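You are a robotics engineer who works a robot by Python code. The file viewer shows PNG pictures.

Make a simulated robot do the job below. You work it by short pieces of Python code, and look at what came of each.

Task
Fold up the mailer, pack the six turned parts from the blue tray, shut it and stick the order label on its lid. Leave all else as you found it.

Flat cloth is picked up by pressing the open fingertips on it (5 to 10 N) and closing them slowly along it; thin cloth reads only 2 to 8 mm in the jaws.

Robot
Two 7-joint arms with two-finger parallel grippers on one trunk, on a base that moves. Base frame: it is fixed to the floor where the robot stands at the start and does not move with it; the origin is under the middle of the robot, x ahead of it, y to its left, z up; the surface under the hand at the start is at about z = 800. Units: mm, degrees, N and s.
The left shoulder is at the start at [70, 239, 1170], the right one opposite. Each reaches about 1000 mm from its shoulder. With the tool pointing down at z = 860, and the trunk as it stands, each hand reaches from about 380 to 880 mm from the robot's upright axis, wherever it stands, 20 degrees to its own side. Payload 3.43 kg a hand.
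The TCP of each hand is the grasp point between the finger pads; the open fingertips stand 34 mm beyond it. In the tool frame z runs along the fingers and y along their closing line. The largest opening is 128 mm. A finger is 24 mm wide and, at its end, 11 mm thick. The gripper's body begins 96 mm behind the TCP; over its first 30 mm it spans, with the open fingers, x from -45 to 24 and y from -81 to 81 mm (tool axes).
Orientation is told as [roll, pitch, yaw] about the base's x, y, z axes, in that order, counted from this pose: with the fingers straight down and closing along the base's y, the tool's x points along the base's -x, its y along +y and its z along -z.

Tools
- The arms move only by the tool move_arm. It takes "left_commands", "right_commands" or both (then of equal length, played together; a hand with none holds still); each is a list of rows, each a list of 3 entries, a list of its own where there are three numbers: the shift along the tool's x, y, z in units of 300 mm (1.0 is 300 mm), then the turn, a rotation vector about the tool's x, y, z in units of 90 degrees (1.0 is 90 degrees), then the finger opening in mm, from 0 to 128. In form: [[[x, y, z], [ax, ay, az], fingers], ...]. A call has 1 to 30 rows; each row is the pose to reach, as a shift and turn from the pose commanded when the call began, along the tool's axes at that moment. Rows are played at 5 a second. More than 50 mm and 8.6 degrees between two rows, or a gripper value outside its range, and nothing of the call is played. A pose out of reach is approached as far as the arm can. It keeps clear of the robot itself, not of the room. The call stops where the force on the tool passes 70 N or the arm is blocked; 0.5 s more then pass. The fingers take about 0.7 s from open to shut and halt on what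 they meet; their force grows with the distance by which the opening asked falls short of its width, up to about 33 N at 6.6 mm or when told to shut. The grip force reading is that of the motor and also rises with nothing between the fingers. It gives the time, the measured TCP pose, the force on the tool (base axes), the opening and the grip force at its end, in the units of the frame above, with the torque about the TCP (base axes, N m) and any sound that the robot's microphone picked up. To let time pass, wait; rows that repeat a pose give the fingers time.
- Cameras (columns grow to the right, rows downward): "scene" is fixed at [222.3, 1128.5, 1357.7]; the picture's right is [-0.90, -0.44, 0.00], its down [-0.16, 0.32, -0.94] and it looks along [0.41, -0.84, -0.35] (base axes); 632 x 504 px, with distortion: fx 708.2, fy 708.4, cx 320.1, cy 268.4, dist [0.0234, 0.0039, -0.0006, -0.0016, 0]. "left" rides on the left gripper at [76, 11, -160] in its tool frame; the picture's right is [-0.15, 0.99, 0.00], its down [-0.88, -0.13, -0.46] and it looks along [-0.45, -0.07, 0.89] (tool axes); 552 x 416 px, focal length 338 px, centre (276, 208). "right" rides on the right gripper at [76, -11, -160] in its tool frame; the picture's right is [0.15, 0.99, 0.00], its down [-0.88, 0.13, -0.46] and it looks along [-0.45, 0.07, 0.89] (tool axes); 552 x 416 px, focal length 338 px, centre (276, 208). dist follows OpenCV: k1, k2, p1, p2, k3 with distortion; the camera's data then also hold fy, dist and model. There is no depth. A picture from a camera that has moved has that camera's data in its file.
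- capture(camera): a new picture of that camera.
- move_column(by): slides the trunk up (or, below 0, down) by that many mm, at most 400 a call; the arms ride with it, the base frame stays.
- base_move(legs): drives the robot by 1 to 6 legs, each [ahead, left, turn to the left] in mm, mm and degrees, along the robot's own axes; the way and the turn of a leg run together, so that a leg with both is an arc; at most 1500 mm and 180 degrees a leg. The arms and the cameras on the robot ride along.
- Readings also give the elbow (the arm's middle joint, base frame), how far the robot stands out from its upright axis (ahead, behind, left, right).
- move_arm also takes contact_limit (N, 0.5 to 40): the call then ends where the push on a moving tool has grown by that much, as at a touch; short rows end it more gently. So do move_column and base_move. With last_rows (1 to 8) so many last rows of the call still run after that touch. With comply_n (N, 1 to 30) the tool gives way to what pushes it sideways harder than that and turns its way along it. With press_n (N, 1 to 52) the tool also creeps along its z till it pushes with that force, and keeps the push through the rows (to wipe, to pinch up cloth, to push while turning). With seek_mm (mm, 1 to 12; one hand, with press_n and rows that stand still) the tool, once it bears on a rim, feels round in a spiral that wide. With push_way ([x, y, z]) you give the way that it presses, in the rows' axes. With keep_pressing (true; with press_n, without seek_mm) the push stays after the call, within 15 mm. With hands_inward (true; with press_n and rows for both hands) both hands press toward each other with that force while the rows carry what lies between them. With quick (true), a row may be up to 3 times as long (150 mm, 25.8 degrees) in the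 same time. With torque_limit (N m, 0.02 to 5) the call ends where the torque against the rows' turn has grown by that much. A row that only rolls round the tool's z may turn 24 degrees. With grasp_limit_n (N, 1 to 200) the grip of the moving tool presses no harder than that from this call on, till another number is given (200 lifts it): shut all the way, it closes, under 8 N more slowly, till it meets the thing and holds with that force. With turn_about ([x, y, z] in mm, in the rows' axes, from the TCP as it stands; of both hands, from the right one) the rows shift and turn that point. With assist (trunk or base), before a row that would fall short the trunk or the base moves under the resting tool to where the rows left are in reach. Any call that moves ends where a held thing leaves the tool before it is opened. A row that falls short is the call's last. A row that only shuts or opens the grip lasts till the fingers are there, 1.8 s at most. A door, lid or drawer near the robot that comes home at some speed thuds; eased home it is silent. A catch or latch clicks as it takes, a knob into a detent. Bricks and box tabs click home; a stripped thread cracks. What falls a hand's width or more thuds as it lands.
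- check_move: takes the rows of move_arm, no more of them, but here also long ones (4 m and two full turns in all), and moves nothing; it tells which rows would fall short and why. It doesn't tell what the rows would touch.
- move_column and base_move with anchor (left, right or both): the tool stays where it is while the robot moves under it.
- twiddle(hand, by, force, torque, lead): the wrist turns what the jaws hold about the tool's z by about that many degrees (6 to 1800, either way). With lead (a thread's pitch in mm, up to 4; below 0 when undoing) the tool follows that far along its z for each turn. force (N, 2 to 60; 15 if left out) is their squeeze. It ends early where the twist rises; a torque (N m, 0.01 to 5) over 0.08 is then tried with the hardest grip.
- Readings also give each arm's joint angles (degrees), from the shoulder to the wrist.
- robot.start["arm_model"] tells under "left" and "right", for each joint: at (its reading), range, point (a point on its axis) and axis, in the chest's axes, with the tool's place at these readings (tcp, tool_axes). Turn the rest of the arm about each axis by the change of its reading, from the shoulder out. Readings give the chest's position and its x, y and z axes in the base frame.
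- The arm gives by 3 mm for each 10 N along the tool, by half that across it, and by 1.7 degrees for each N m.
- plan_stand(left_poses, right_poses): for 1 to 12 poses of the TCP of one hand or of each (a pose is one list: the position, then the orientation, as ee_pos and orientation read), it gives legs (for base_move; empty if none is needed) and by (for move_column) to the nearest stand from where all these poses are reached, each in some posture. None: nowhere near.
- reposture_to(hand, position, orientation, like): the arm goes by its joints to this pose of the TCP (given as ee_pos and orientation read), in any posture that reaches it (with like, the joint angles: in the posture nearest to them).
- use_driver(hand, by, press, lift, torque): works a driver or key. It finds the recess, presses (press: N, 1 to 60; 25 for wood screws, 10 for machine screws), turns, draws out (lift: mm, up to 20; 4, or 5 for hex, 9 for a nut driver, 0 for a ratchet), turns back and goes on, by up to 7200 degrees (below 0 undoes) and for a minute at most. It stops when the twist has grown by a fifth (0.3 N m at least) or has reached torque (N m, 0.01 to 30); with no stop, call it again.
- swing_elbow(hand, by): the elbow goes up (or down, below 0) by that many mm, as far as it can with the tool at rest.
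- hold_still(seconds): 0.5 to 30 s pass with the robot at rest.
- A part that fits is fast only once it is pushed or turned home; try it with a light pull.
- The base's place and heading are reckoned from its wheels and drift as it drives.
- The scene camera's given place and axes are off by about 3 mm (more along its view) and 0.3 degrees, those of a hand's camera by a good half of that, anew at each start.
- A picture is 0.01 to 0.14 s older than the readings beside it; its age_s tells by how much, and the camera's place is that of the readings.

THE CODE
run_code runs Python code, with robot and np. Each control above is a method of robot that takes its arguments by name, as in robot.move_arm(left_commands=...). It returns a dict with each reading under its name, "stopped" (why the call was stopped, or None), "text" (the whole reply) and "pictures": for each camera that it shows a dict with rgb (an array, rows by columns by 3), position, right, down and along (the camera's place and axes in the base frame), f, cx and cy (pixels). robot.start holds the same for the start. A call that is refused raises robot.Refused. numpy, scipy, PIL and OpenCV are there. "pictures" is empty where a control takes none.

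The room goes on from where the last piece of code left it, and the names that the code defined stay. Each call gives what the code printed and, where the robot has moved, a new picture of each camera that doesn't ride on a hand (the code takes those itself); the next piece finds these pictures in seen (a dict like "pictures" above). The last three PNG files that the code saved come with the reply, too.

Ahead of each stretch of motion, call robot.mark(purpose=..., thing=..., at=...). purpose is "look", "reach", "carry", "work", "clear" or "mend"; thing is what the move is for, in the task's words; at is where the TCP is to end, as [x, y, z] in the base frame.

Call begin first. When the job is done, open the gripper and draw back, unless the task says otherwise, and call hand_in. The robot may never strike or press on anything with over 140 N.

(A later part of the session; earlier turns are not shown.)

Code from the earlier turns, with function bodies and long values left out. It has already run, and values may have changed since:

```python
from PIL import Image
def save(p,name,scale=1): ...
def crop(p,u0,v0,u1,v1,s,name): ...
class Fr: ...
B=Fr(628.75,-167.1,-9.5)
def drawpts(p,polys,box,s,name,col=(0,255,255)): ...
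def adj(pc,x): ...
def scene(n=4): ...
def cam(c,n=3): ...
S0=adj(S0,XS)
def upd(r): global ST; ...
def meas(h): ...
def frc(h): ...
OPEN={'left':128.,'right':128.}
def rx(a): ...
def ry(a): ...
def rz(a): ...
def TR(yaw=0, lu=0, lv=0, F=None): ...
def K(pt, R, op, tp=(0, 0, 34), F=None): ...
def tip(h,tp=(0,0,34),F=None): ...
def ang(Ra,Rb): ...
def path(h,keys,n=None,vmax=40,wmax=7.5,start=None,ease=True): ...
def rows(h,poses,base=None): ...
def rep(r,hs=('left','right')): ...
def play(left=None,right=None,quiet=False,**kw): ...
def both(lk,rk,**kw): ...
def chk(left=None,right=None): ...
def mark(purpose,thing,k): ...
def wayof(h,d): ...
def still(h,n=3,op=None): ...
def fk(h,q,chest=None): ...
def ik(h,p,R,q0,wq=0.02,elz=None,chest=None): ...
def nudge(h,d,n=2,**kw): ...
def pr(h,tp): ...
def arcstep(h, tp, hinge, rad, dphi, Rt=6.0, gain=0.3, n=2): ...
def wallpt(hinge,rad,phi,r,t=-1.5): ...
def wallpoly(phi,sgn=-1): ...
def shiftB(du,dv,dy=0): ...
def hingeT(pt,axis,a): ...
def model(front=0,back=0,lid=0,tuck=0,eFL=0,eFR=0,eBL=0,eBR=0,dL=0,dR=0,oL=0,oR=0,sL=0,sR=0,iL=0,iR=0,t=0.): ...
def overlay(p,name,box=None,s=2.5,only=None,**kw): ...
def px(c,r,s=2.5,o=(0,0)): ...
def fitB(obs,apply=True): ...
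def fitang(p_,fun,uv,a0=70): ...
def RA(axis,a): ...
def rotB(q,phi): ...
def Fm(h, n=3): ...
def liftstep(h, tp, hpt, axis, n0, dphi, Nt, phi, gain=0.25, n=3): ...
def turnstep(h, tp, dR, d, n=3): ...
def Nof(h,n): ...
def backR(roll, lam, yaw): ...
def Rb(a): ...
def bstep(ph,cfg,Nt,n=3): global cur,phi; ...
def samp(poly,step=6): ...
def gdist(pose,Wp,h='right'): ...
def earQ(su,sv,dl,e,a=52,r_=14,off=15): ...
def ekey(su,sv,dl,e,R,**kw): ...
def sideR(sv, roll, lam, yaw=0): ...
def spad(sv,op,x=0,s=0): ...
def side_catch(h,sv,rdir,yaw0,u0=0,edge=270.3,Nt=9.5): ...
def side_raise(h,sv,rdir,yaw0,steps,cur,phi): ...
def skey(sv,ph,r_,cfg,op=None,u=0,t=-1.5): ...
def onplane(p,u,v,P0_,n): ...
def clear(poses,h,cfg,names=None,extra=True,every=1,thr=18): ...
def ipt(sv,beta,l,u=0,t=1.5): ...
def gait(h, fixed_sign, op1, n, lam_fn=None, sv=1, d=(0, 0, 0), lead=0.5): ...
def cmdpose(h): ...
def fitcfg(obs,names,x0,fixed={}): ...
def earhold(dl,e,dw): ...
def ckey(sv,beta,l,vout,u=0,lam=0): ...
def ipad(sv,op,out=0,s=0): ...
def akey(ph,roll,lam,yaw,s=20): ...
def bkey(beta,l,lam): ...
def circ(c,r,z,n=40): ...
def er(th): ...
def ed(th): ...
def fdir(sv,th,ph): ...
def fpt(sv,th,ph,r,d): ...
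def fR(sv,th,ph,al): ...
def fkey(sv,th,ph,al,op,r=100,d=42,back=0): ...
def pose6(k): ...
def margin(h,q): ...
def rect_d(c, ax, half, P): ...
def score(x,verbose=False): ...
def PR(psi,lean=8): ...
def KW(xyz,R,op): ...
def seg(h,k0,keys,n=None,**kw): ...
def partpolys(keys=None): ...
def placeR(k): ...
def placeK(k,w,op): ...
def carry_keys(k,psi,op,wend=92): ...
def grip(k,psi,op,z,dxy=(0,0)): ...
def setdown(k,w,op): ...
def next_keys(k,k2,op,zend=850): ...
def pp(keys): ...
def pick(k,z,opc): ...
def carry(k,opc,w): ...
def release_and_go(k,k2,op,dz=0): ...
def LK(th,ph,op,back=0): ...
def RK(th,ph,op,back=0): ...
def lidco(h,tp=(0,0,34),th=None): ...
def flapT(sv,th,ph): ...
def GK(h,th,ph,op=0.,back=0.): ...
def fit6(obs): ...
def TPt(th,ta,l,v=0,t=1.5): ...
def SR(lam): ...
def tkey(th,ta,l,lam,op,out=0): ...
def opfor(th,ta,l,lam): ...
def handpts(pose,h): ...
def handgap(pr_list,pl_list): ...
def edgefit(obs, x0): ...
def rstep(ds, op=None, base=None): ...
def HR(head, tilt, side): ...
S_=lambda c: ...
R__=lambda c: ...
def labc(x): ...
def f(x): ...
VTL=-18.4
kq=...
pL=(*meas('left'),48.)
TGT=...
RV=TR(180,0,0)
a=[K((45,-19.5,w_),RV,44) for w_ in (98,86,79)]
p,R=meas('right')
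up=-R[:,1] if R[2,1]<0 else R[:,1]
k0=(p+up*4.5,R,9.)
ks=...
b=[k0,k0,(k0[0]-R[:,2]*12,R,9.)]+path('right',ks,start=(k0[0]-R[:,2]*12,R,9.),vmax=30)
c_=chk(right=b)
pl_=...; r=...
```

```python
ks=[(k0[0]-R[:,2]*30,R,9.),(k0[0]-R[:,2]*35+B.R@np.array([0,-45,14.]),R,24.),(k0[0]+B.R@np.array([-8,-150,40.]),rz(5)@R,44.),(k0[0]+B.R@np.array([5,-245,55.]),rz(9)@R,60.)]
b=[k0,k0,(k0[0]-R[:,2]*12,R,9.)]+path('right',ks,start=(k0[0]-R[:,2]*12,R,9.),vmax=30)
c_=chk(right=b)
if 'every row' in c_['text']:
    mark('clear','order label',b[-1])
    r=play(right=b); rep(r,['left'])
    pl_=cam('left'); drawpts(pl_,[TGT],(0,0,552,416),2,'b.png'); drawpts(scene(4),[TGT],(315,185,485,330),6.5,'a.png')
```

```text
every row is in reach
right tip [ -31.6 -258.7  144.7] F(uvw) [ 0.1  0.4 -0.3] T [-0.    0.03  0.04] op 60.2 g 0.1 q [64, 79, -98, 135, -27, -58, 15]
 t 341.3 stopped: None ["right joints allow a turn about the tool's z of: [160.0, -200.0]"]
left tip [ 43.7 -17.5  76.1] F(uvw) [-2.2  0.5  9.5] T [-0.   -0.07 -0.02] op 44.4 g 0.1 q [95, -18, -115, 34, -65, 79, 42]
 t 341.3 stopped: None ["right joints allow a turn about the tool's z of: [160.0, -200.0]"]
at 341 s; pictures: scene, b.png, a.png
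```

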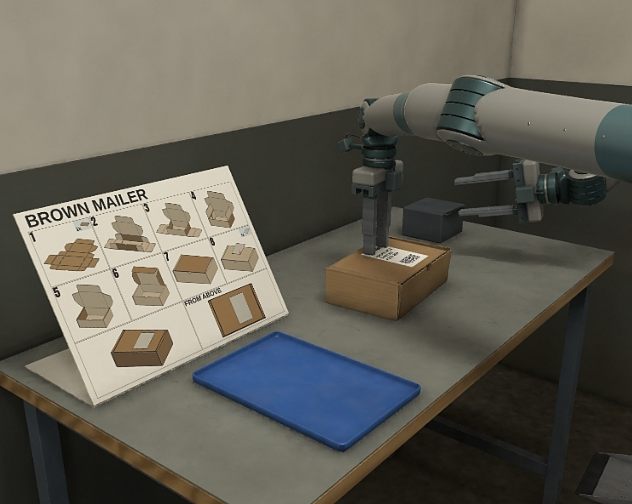

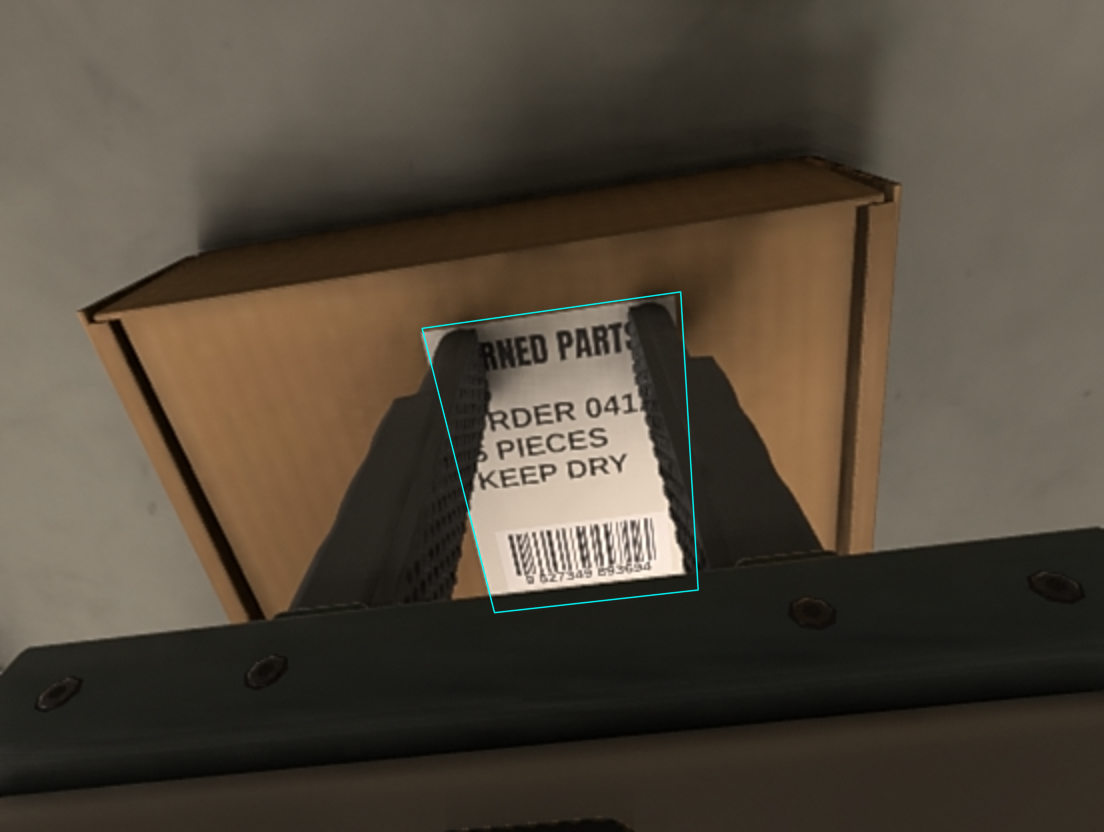

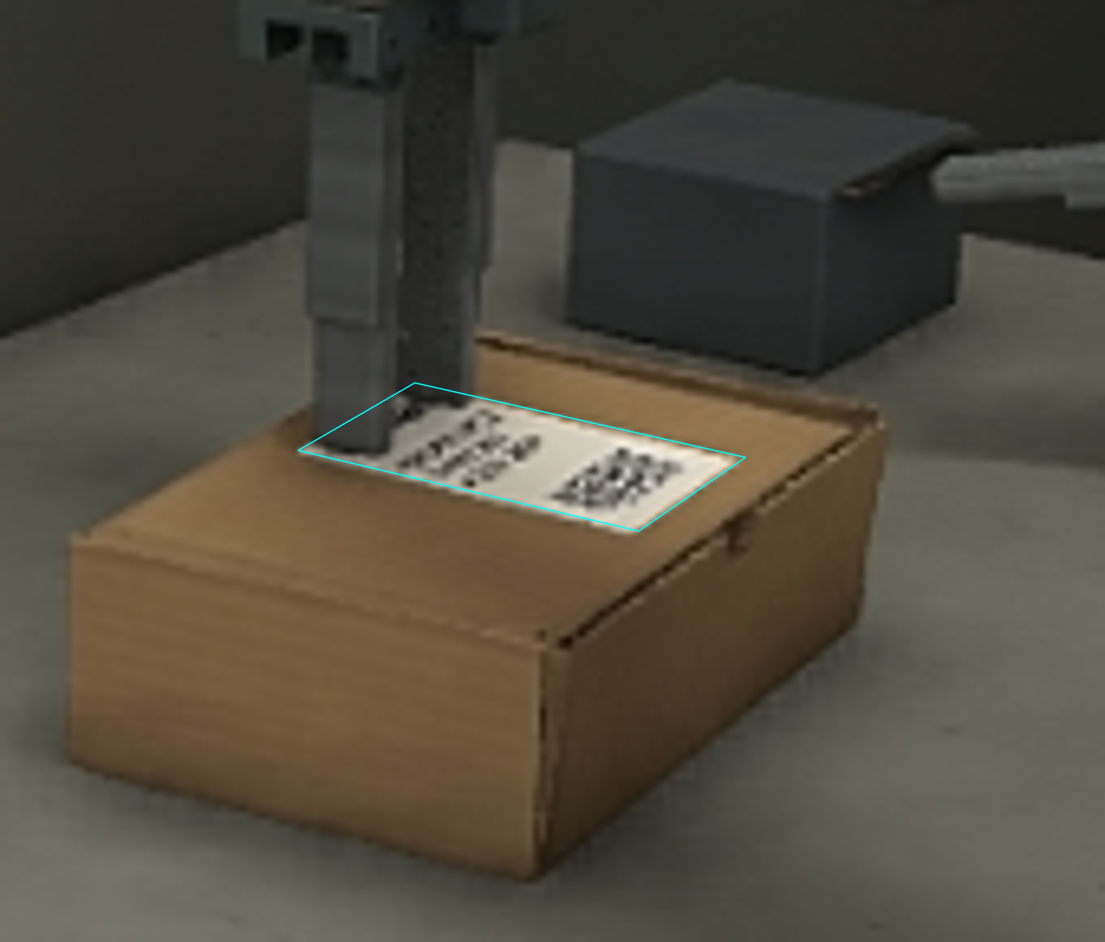

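```python
def wipe(ds,ops,N=8,**kw):
    R_=meas('left')[1]
    rws=[[(R_.T@(B.R@np.array(d,float))/300).tolist(),[0,0,0],float(o_)] for d,o_ in zip(ds,ops)]
    r=robot.move_arm(left_commands=rws,press_n=N,**kw); upd(r); OPEN['left']=float(ops[-1]); rep(r,['left']); return r
mark('work','order label',K((-52,-19,73),RV,44))
r=wipe([(-x,-0.05*x,-0.022*x) for x in (3,7,12,17,22)],[44]*5,8,keep_pressing=True)
pl_=cam('left'); drawpts(pl_,[TGT],(0,0,552,416),2,'b.png'); drawpts(scene(4),[TGT],(315,185,485,330),6.5,'a.png')
```

```text
left tip [ 23.5 -19.4  75.7] F(uvw) [ 5.3 -1.3  9.3] T [ 0.01 -0.31 -0.03] op 44.4 g 0.0 q [97, -14, -116, 46, -66, 75, 49]
 t 342.9 stopped: None ["left joints allow a turn about the tool's z of: [220.0, -130.0]"]
at 343 s; pictures: scene, b.png, a.png
```

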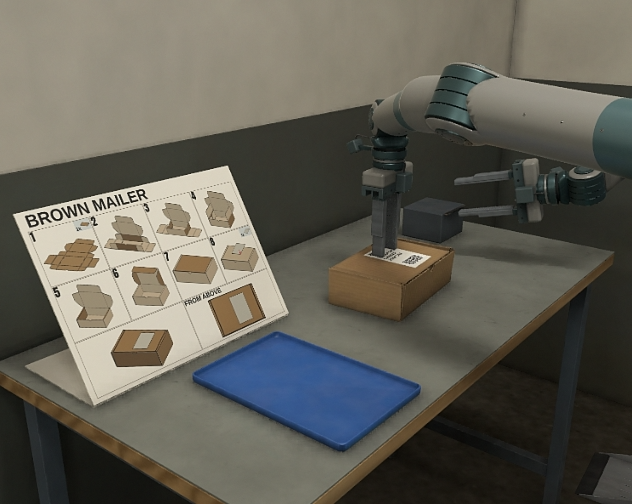

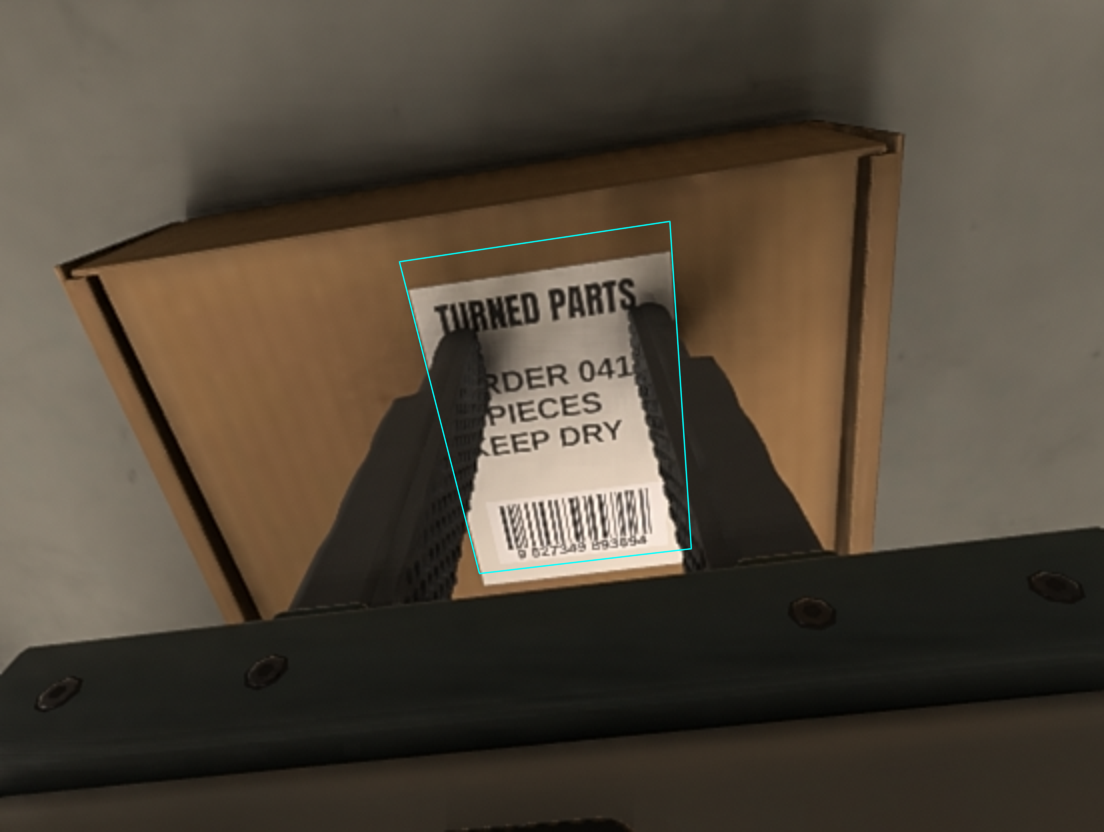

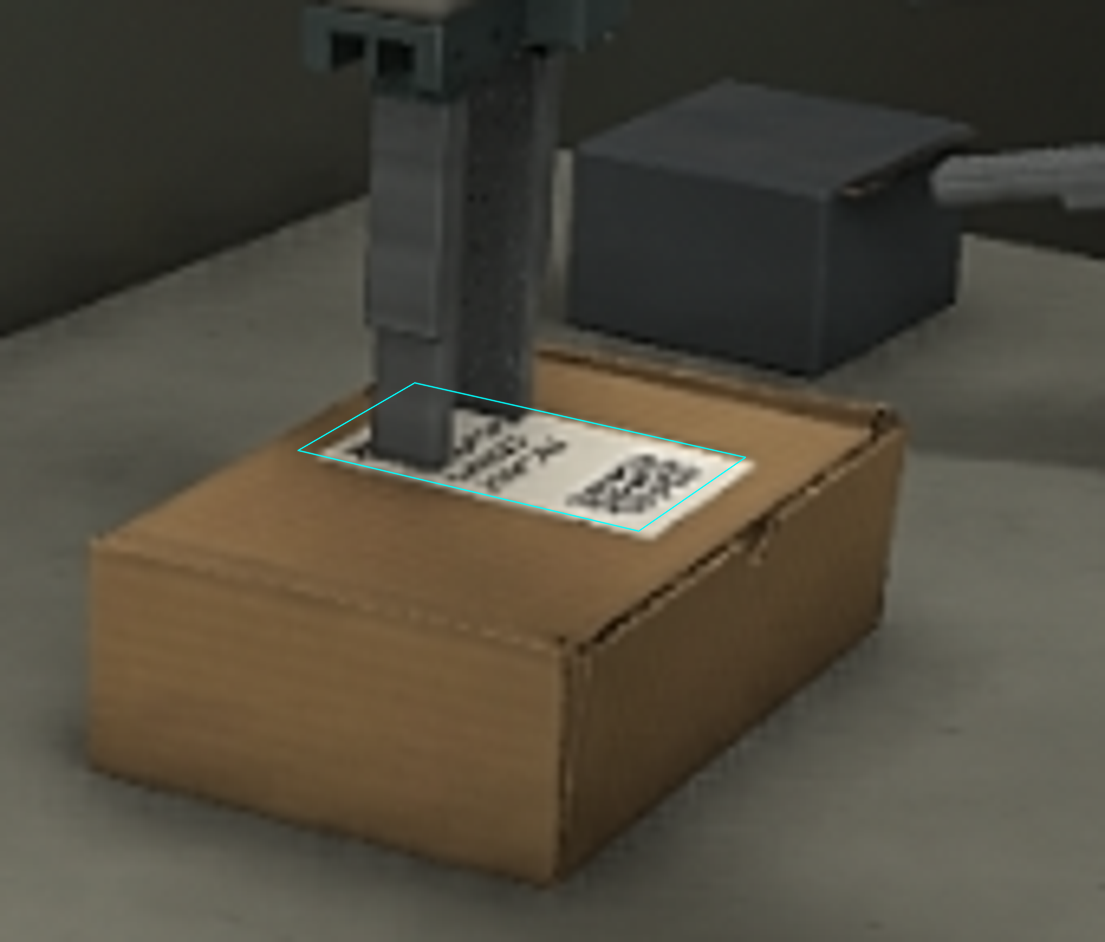

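```python
shiftB(-7.8,0.3)
TGT=B.W([[57,19.5,76],[57,-57.8,76],[-59.5,-57.8,73],[-59.5,19.5,73],[57,19.5,76]])
RH=HR(B.yaw+9,13,-1); OPH=30.
stp=(0,OPH/2+20,-4)
kh=[K((-42,-165,100),RH,40,(0,40,-4)),K((-42,-93,90),RH,OPH,stp),K((-42,-90,78),RH,OPH,stp)]
b=path('right',kh,vmax=32); kend=K((-42,-90,66),RH,OPH,stp)
c_=chk(right=b+[kend]); print(handgap([kend],[K((-52,-19,73),RV,44)]))
if 'every row' in c_['text']:
    mark('work','mailer, held still for the label',kend)
    r=play(right=b)
    r=play(right=[K((-42,-90,w_),RH,OPH,stp) for w_ in (75,72,69,66)],contact_limit=7); rep(r,['left']); print(tip('right',stp))
    drawpts(scene(4),[TGT],(315,185,485,330),6.5,'a.png')
```

```text
B [ 663.8 -130.4  800. ] -6.67
every row is in reach
(8, 'body')
right tip [  4.9 -80.5 104.1] F(uvw) [-0.5  0.5  0. ] T [ 0.02  0.   -0.02] op 30.5 g 0.0 q [63, 50, -99, 130, -22, -81, 8]
 t 344.9 stopped: None ["right joints allow a turn about the tool's z of: [270.0, -210.0]"]
right tip [  0.7 -83.2  99.5] F(uvw) [1.9 1.8 2.9] T [ 0.1  -0.13  0.01] op 30.3 g 0.0 q [62, 50, -99, 130, -23, -81, 8]
 t 346.3 stopped: stopped in row 4 (right hand): the force on the tool changed by as much as was asked; the commanded pose now lies on the row's line, as far along as the tool got ["right joints allow a turn about the tool's z of: [270.0, -210.0]", "stopped in row 4 (right hand): the force on the tool changed by as much as was asked; the commanded pose now lies on the row's line, as far along as the tool got"]
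left tip [ 30.2 -18.   75.4] F(uvw) [ 2.2  0.8 10. ] T [ 0.03 -0.19 -0.04] op 44.1 g 0.1 q [97, -14, -116, 46, -66, 75, 49]
 t 346.3 stopped: stopped in row 4 (right hand): the force on the tool changed by as much as was asked; the commanded pose now lies on the row's line, as far along as the tool got ["right joints allow a turn about the tool's z of: [270.0, -210.0]", "stopped in row 4 (right hand): the force on the tool changed by as much as was asked; the commanded pose now lies on the row's line, as far along as the tool got"]
[-43.34338202 -90.16564818  73.47546232]
at 346 s; pictures: scene, a.png
```

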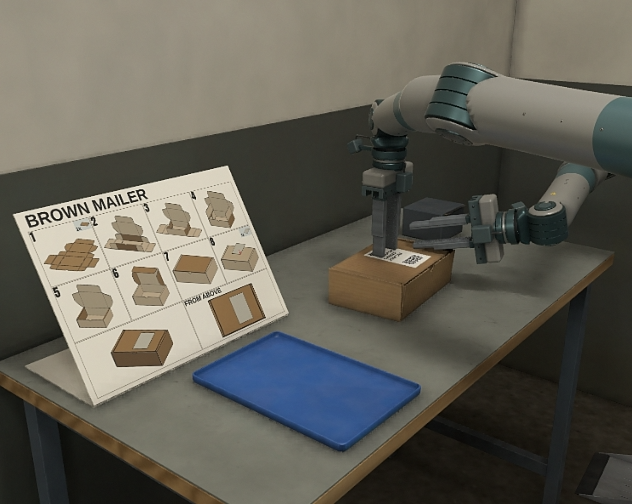

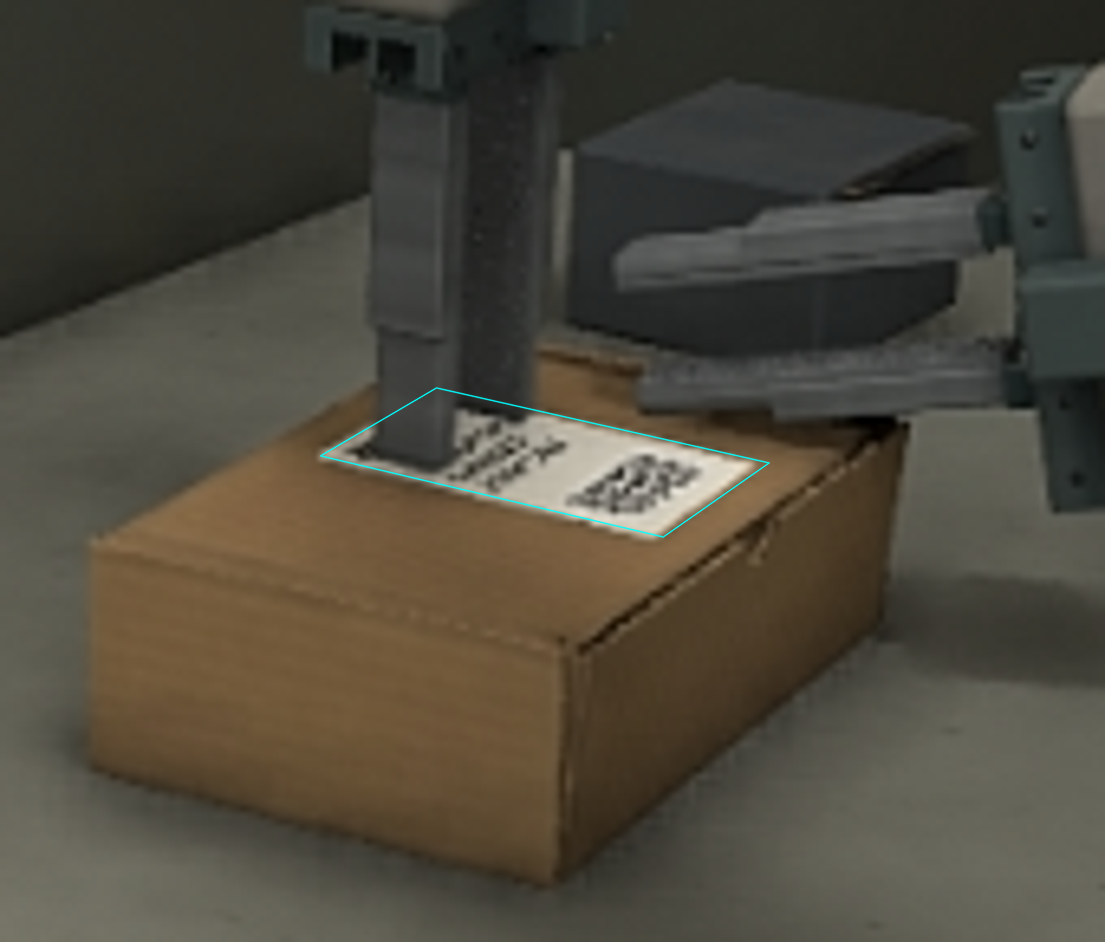

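```python
RH2=HR(B.yaw+9,8.5,-1); OP2=14.; stp2=(0,OP2/2+20,-4)
k2=K((-44,-90,69.3),RH2,OP2,stp2)
for uu in (-50,-58,-64): print(uu,handgap([k2],[K((uu,-19,73),RV,44)]), min(gdist(K((uu,-19,73),RV,44),handpts(k2,'right'),'left').values()).round(1))
RHm=HR(B.yaw+9,11,-1)
b=[K((-43.6,-90,72.5),RHm,22.,(0,31,-4)),K((-44,-90,71.5),RH2,OP2,stp2),k2]
c_=chk(right=b)
r=play(right=b); rep(r,['left']); print(tip('right',stp2))
drawpts(scene(4),[TGT],(315,185,485,330),6.5,'a.png')
```

```text
-50 (16, 'fm') 17.5
-58 (17, 'fm') 18.1
-64 (16, 'body') 16.3
every row is in reach
right tip [ -3.5 -85.3  91.3] F(uvw) [-0.1  0.3  0.4] T [-0.01 -0.04 -0.01] op 14.1 g 0.0 q [59, 50, -100, 129, -30, -81, 10]
 t 347.6 stopped: None ["right joints allow a turn about the tool's z of: [270.0, -210.0]"]
left tip [ 30.2 -18.   75.4] F(uvw) [2.7 0.7 7.3] T [ 0.02 -0.19 -0.04] op 44.1 g 0.1 q [97, -14, -116, 46, -66, 75, 49]
 t 347.6 stopped: None ["right joints allow a turn about the tool's z of: [270.0, -210.0]"]
[-44.75036337 -91.93762655  70.67249913]
at 348 s; pictures: scene, a.png
```

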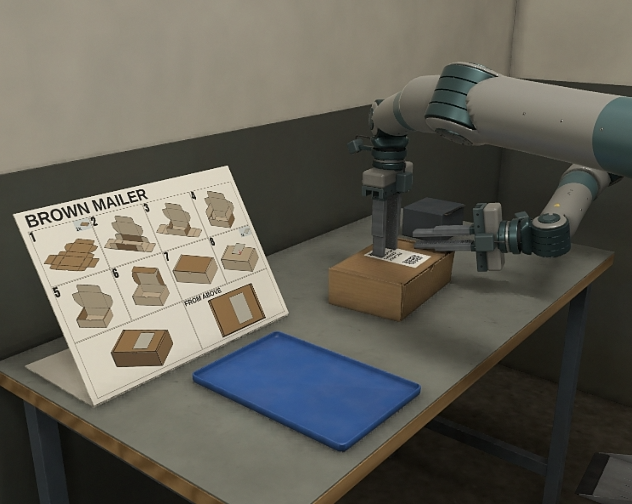

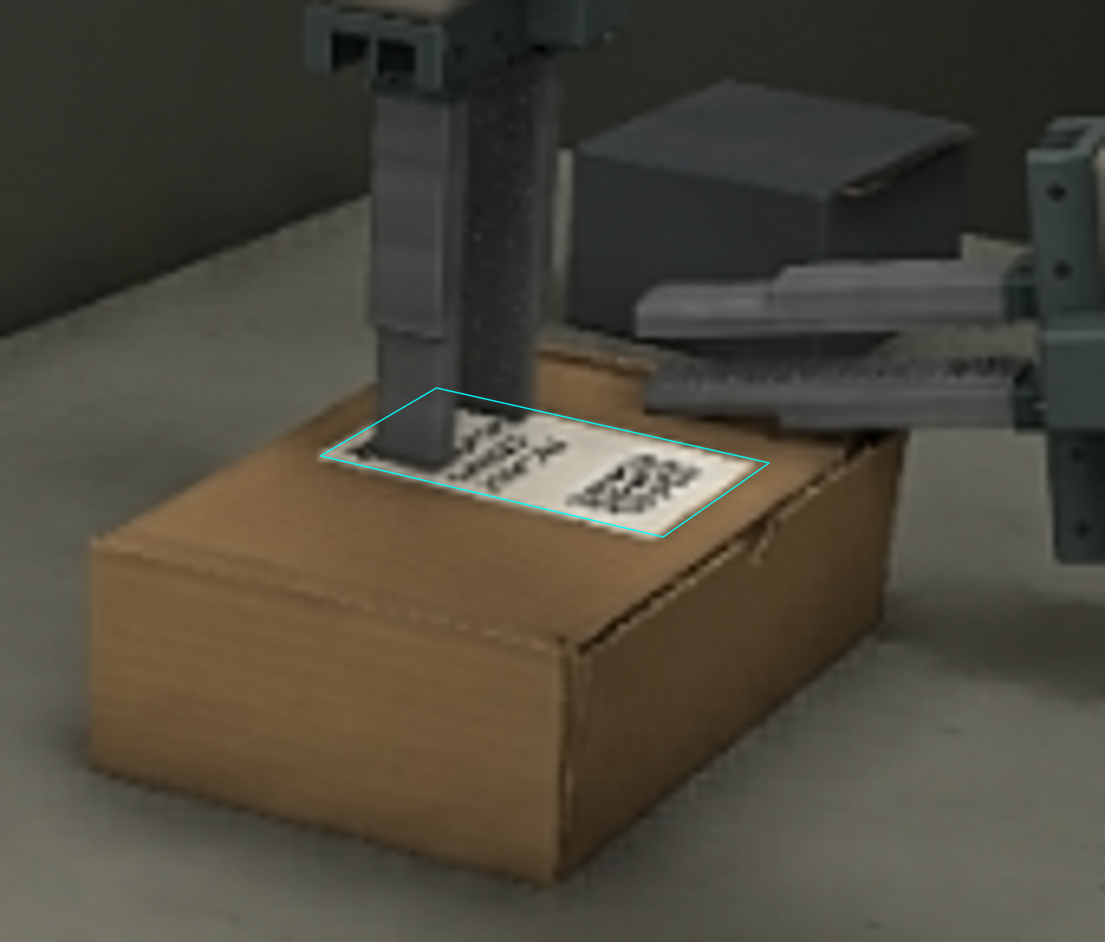

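```python
r=rstep([(0,0,-3),(0,0,-5.5),(0,0,-6)])
Fz=frc('right')[2]
if Fz<5: r=rstep([(0,0,-(7.5-Fz)*0.5)]*2)
mark('work','order label',K((-58,-19,73),RV,44))
r=wipe([(-x,-0.01*x,-0.022*x) for x in (4,11,19,27,35,43,51,59,67,75,82,87,88)],[44]*13,9,keep_pressing=True); rep(r,['right'])
pl_=cam('left'); drawpts(pl_,[TGT],(0,0,552,416),2,'b.png'); drawpts(scene(4),[TGT],(315,185,485,330),6.5,'a.png')
```

```text
left tip [ 30.  -20.9  74.9] F(uvw) [3.4 0.2 7.8] T [ 0.01 -0.19 -0.05] op 44.1 g 0.1 q [97, -14, -116, 46, -66, 75, 49]
right tip [ -4.1 -84.8  90.2] F(uvw) [-0.5 -1.4  9.3] T [ 0.01 -0.22  0.  ] op 12.9 g 0.0 q [59, 50, -100, 128, -31, -81, 11]
 t 348.3 stopped: None ["right joints allow a turn about the tool's z of: [270.0, -210.0]"]
left tip [-57.1 -20.2  72.9] F(uvw) [ 4.8 -0.   9.1] T [ 0.01 -0.27  0.01] op 44.1 g 0.0 q [103, -8, -117, 74, -69, 67, 68]
 t 351.3 stopped: None ["left joints allow a turn about the tool's z of: [240.0, -120.0]"]
right tip [ -3.8 -84.2  90.1] F(uvw) [-4.7  0.8  8.9] T [ 0.04 -0.21  0.03] op 13.0 g 0.0 q [59, 50, -100, 128, -31, -81, 11]
 t 351.3 stopped: None ["left joints allow a turn about the tool's z of: [240.0, -120.0]"]
at 351 s; pictures: scene, b.png, a.png
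```

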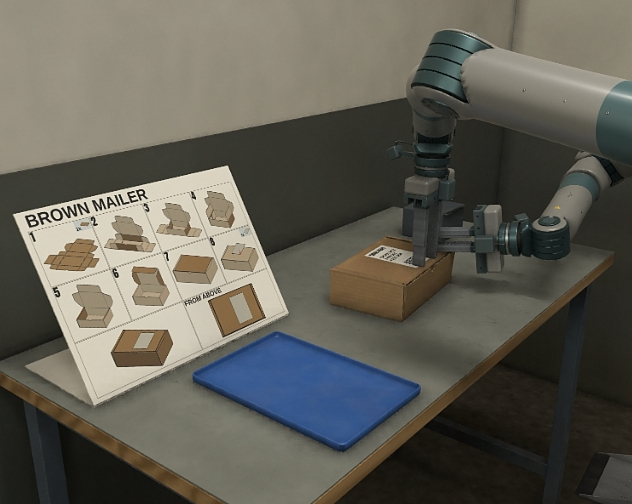

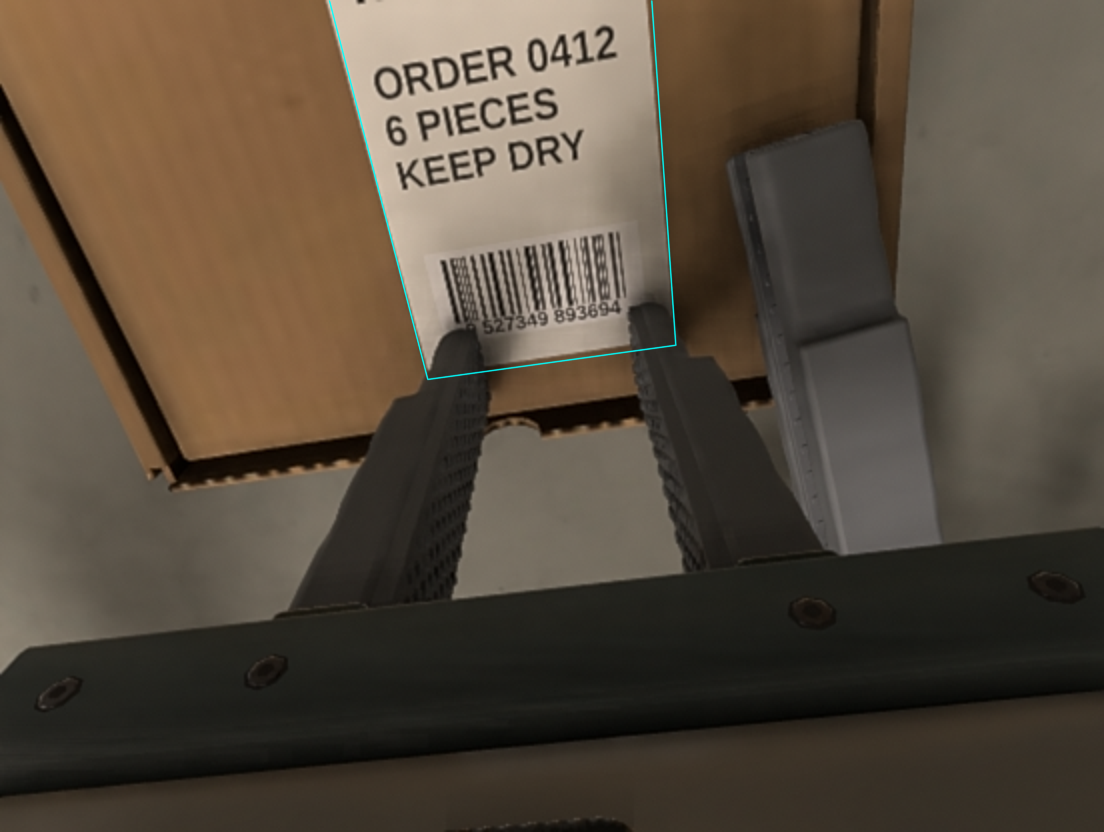

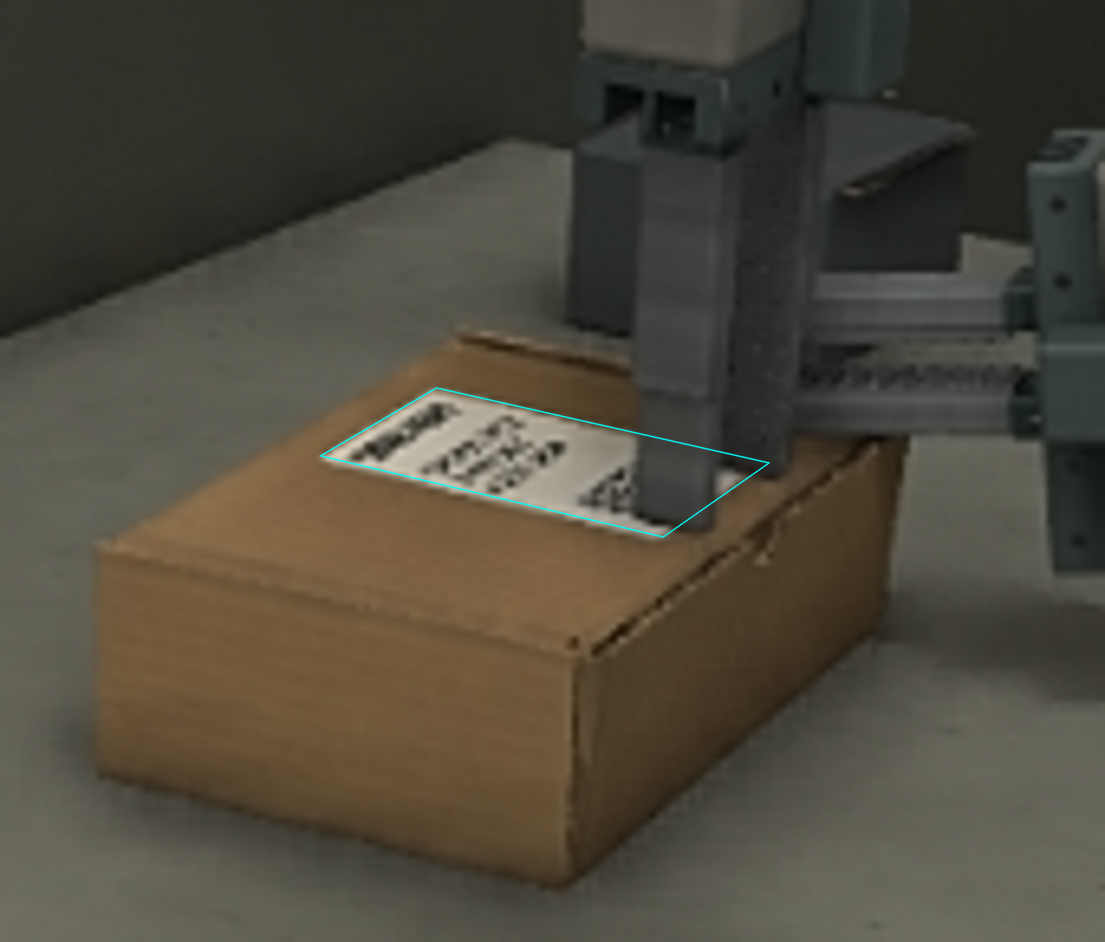

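```python
R_=meas('left')[1]
rv=R_.T@(B.R@np.array([0,-2.5,0]))/90
seq=[(0,.5,34),(2,1,24),(6,1,14),(13,1,12)]+[(x,1,12) for x in (22,32,42,52,62,72,82,92,102,111,117,120)]
rws=[[(R_.T@(B.R@np.array([x,0.01*x,0.022*x]))/300).tolist(),(rv*s).tolist(),float(o_)] for x,s,o_ in seq]
mark('work','order label',K((62,-19,76),TR(180,-2.5,0),12))
r=robot.move_arm(left_commands=rws,press_n=9); upd(r); OPEN['left']=12.; rep(r)
pl_=cam('left'); drawpts(pl_,[TGT],(0,0,552,416),2,'b.png'); drawpts(scene(4),[TGT],(315,185,485,330),6.5,'a.png')
```

```text
left tip [ 60.4 -19.1  75.6] F(uvw) [-5.6  0.3  8.9] T [0.12 0.3  0.05] op 12.5 g 0.1 q [94, -18, -115, 34, -67, 78, 42]
right tip [ -2.8 -85.4  89.7] F(uvw) [ 2.7 -0.9  8.3] T [ 0.02 -0.34 -0.02] op 13.0 g 0.0 q [59, 50, -100, 128, -31, -81, 11]
 t 355.1 stopped: None ["left joints allow a turn about the tool's z of: [210.0, -130.0]"]
at 355 s; pictures: scene, b.png, a.png
```

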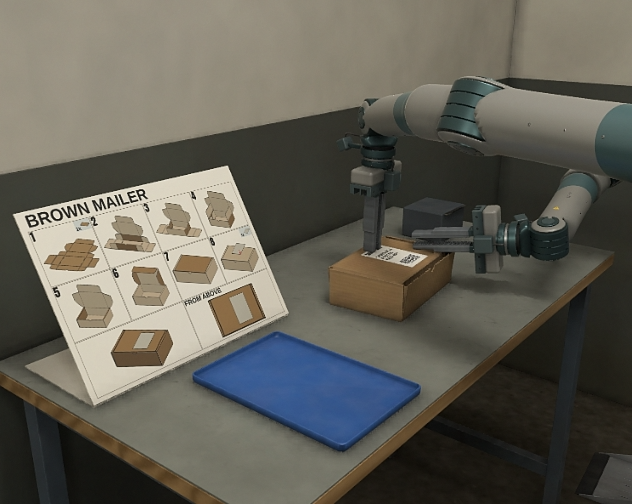

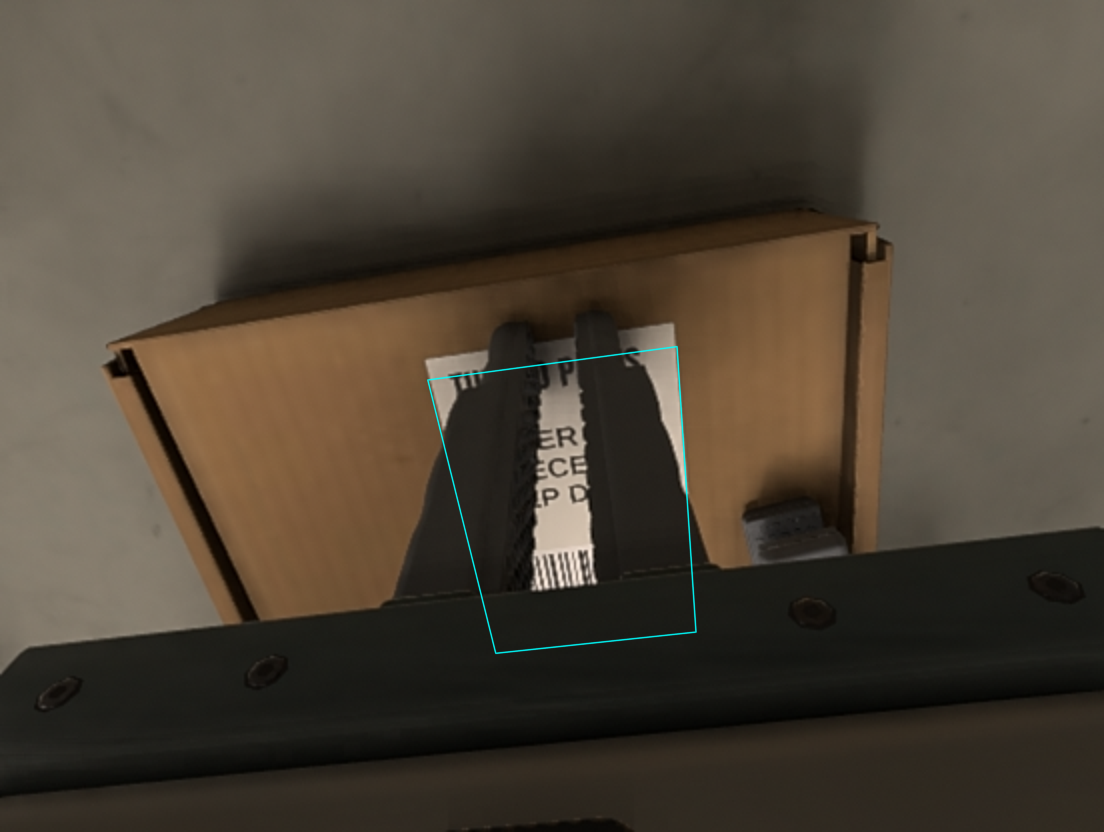

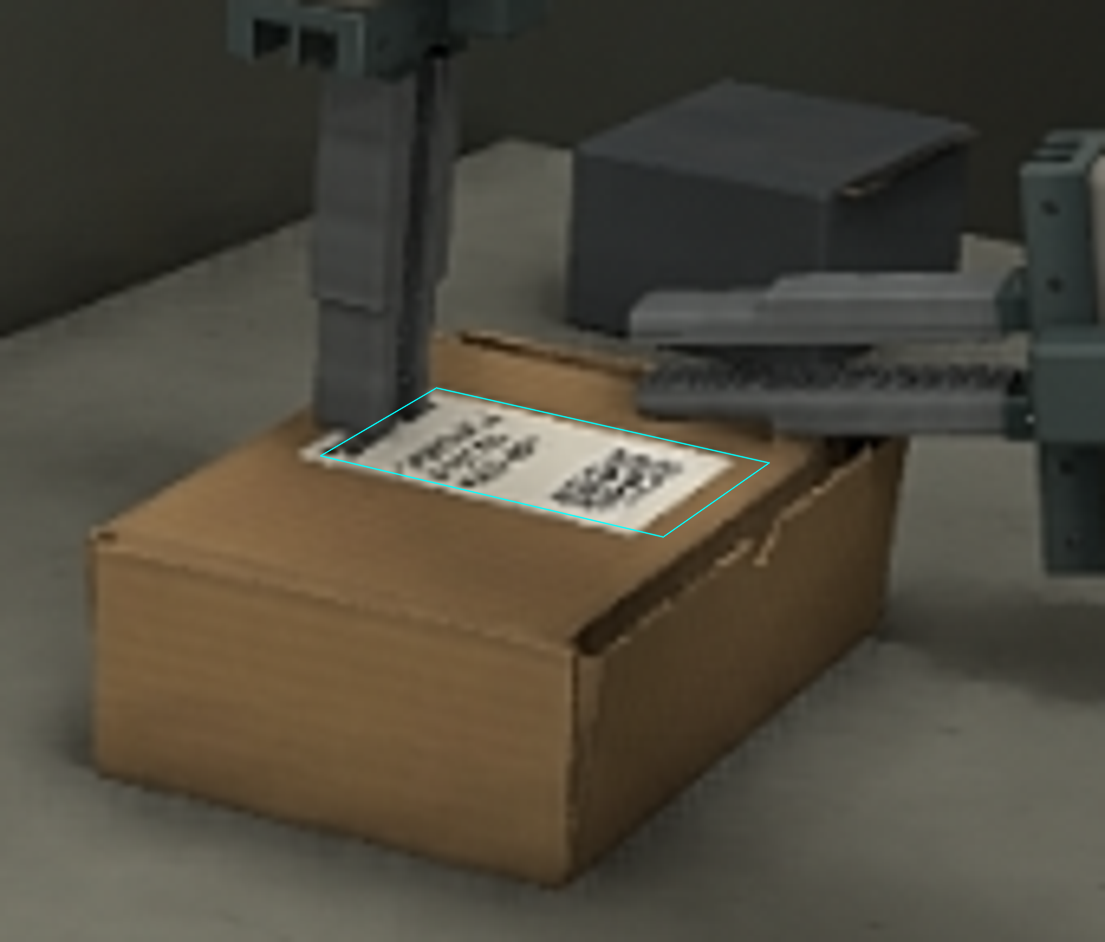

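```python
p,R=meas('right')
ks=[(p+B.R@np.array([0,-6,16.]),R,20.),(p+B.R@np.array([-8,-80,45.]),R,50.),(p+B.R@np.array([-20,-190,75.]),rz(3)@R,80.)]
b=[(p+[0,0,2],R,14.)]+path('right',ks,start=(p+[0,0,2],R,14.),vmax=34)
c_=chk(right=b)
if 'every row' in c_['text']:
    mark('clear','mailer',b[-1]); r=play(right=b); rep(r,['left'])
    mark('mend','lid of the mailer',K((46,-19,76),TR(180,-2.5,0),12))
    r=wipe([(-x,0,-0.02*x) for x in (3,7,11,14,15)],[12]*5,9,keep_pressing=True)
    pl_=cam('left'); drawpts(pl_,[TGT],(0,0,552,416),2,'b.png'); drawpts(scene(4),[TGT],(315,185,485,330),6.5,'a.png')
```

```text
every row is in reach
right tip [ -22.3 -273.   161.6] F(uvw) [ 0.3 -0.6 -0.9] T [-0.04  0.02  0.03] op 79.9 g 0.1 q [64, 83, -97, 134, -33, -50, 20]
 t 357.5 stopped: None ["right joints allow a turn about the tool's z of: [150.0, -200.0]"]
left tip [ 62.1 -18.4  76.6] F(uvw) [-5.   1.   9.3] T [0.07 0.27 0.  ] op 12.5 g 0.2 q [94, -18, -115, 34, -67, 78, 42]
 t 357.5 stopped: None ["right joints allow a turn about the tool's z of: [150.0, -200.0]"]
left tip [ 50.  -19.4  75.6] F(uvw) [ 5.1 -1.   9.8] T [ 0.07 -0.07 -0.03] op 12.4 g 0.1 q [96, -15, -115, 43, -68, 75, 48]
 t 359.0 stopped: None ["left joints allow a turn about the tool's z of: [220.0, -130.0]"]
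at 359 s; pictures: scene, b.png, a.png
```

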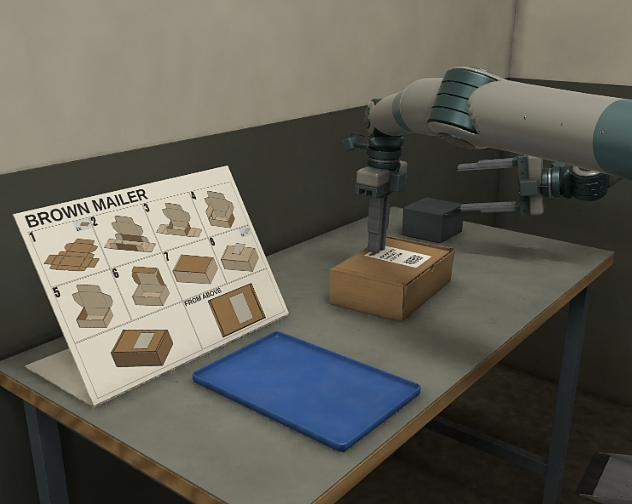

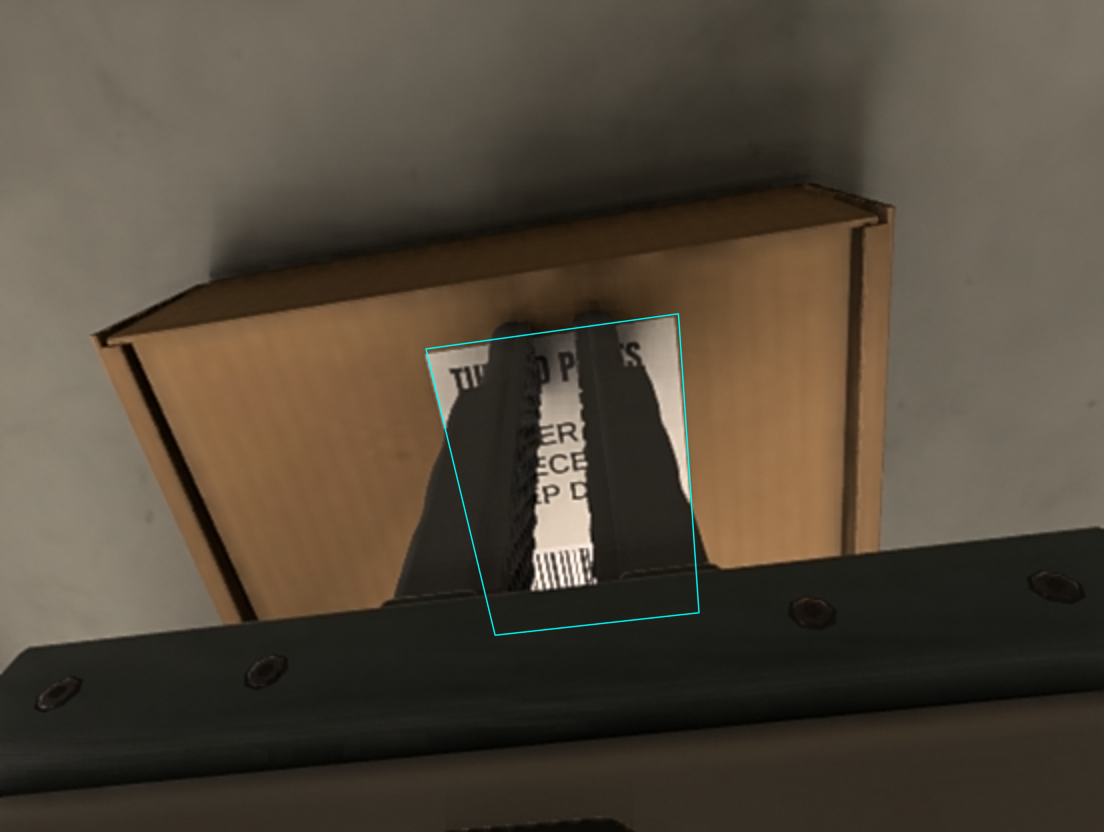

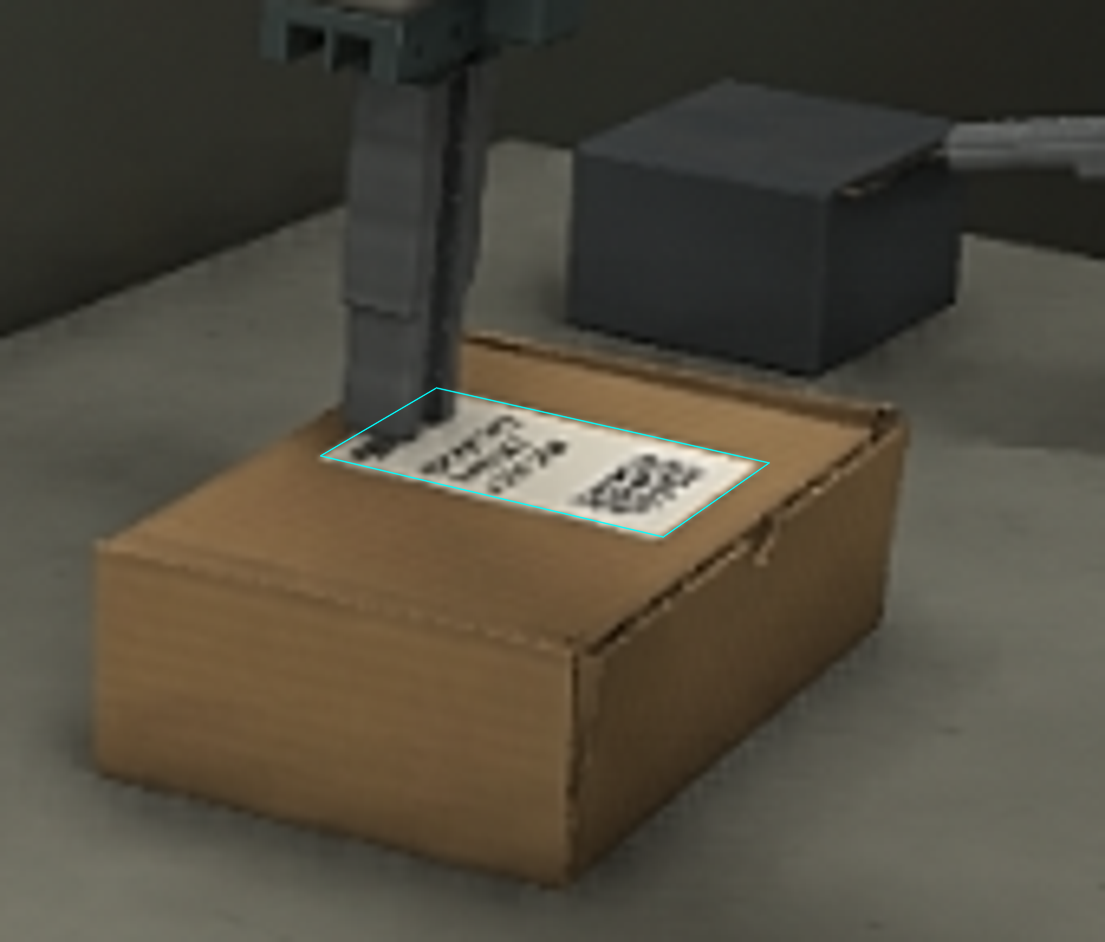

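```python
p,R=meas('left')
k0=(p+[0,0,3],R,12.)
a=[k0]+path('left',[(p+B.R@np.array([-3,0,30.]),R,20.),K((0,25,170),TR(176,-12,3),70),K((-45,75,225),TR(168,-24,6),100)],start=k0)
c_=chk(left=a); print(handgap([(*meas('right'),80.)]*len(a),a))
if 'every row' in c_['text']:
    mark('clear','mailer',a[-1]); r=play(left=a); rep(r,['right'])
    pl_=cam('left'); save(pl_,'b.png',2.2); ps=scene(8); crop(ps,315,185,485,330,6.5,'a.png')
    import PIL.ImageChops as IC
    d=np.abs(ps['rgb'].astype(float)-S0['rgb'].astype(float)).mean(2); Image.fromarray(np.clip(d*5,0,255).astype(np.uint8)).resize((1106,882)).save('c.png')
```

```text
every row is in reach
(160, 'fm')
left tip [-45.4  73.4 226.7] F(uvw) [1.4 0.4 0.3] T [-0.03  0.02  0.  ] op 100.3 g 0.0 q [122, 12, -116, 105, -88, 56, 73]
 t 361.9 stopped: None ["left joints allow a turn about the tool's z of: [240.0, -100.0]"]
right tip [ -22.  -273.2  161.1] F(uvw) [-0.4 -0.3 -0.4] T [ 0.02 -0.01  0.05] op 79.9 g 0.1 q [64, 83, -97, 134, -34, -50, 20]
 t 361.9 stopped: None ["left joints allow a turn about the tool's z of: [240.0, -100.0]"]
at 362 s; pictures: scene, b.png, a.png, c.png
```

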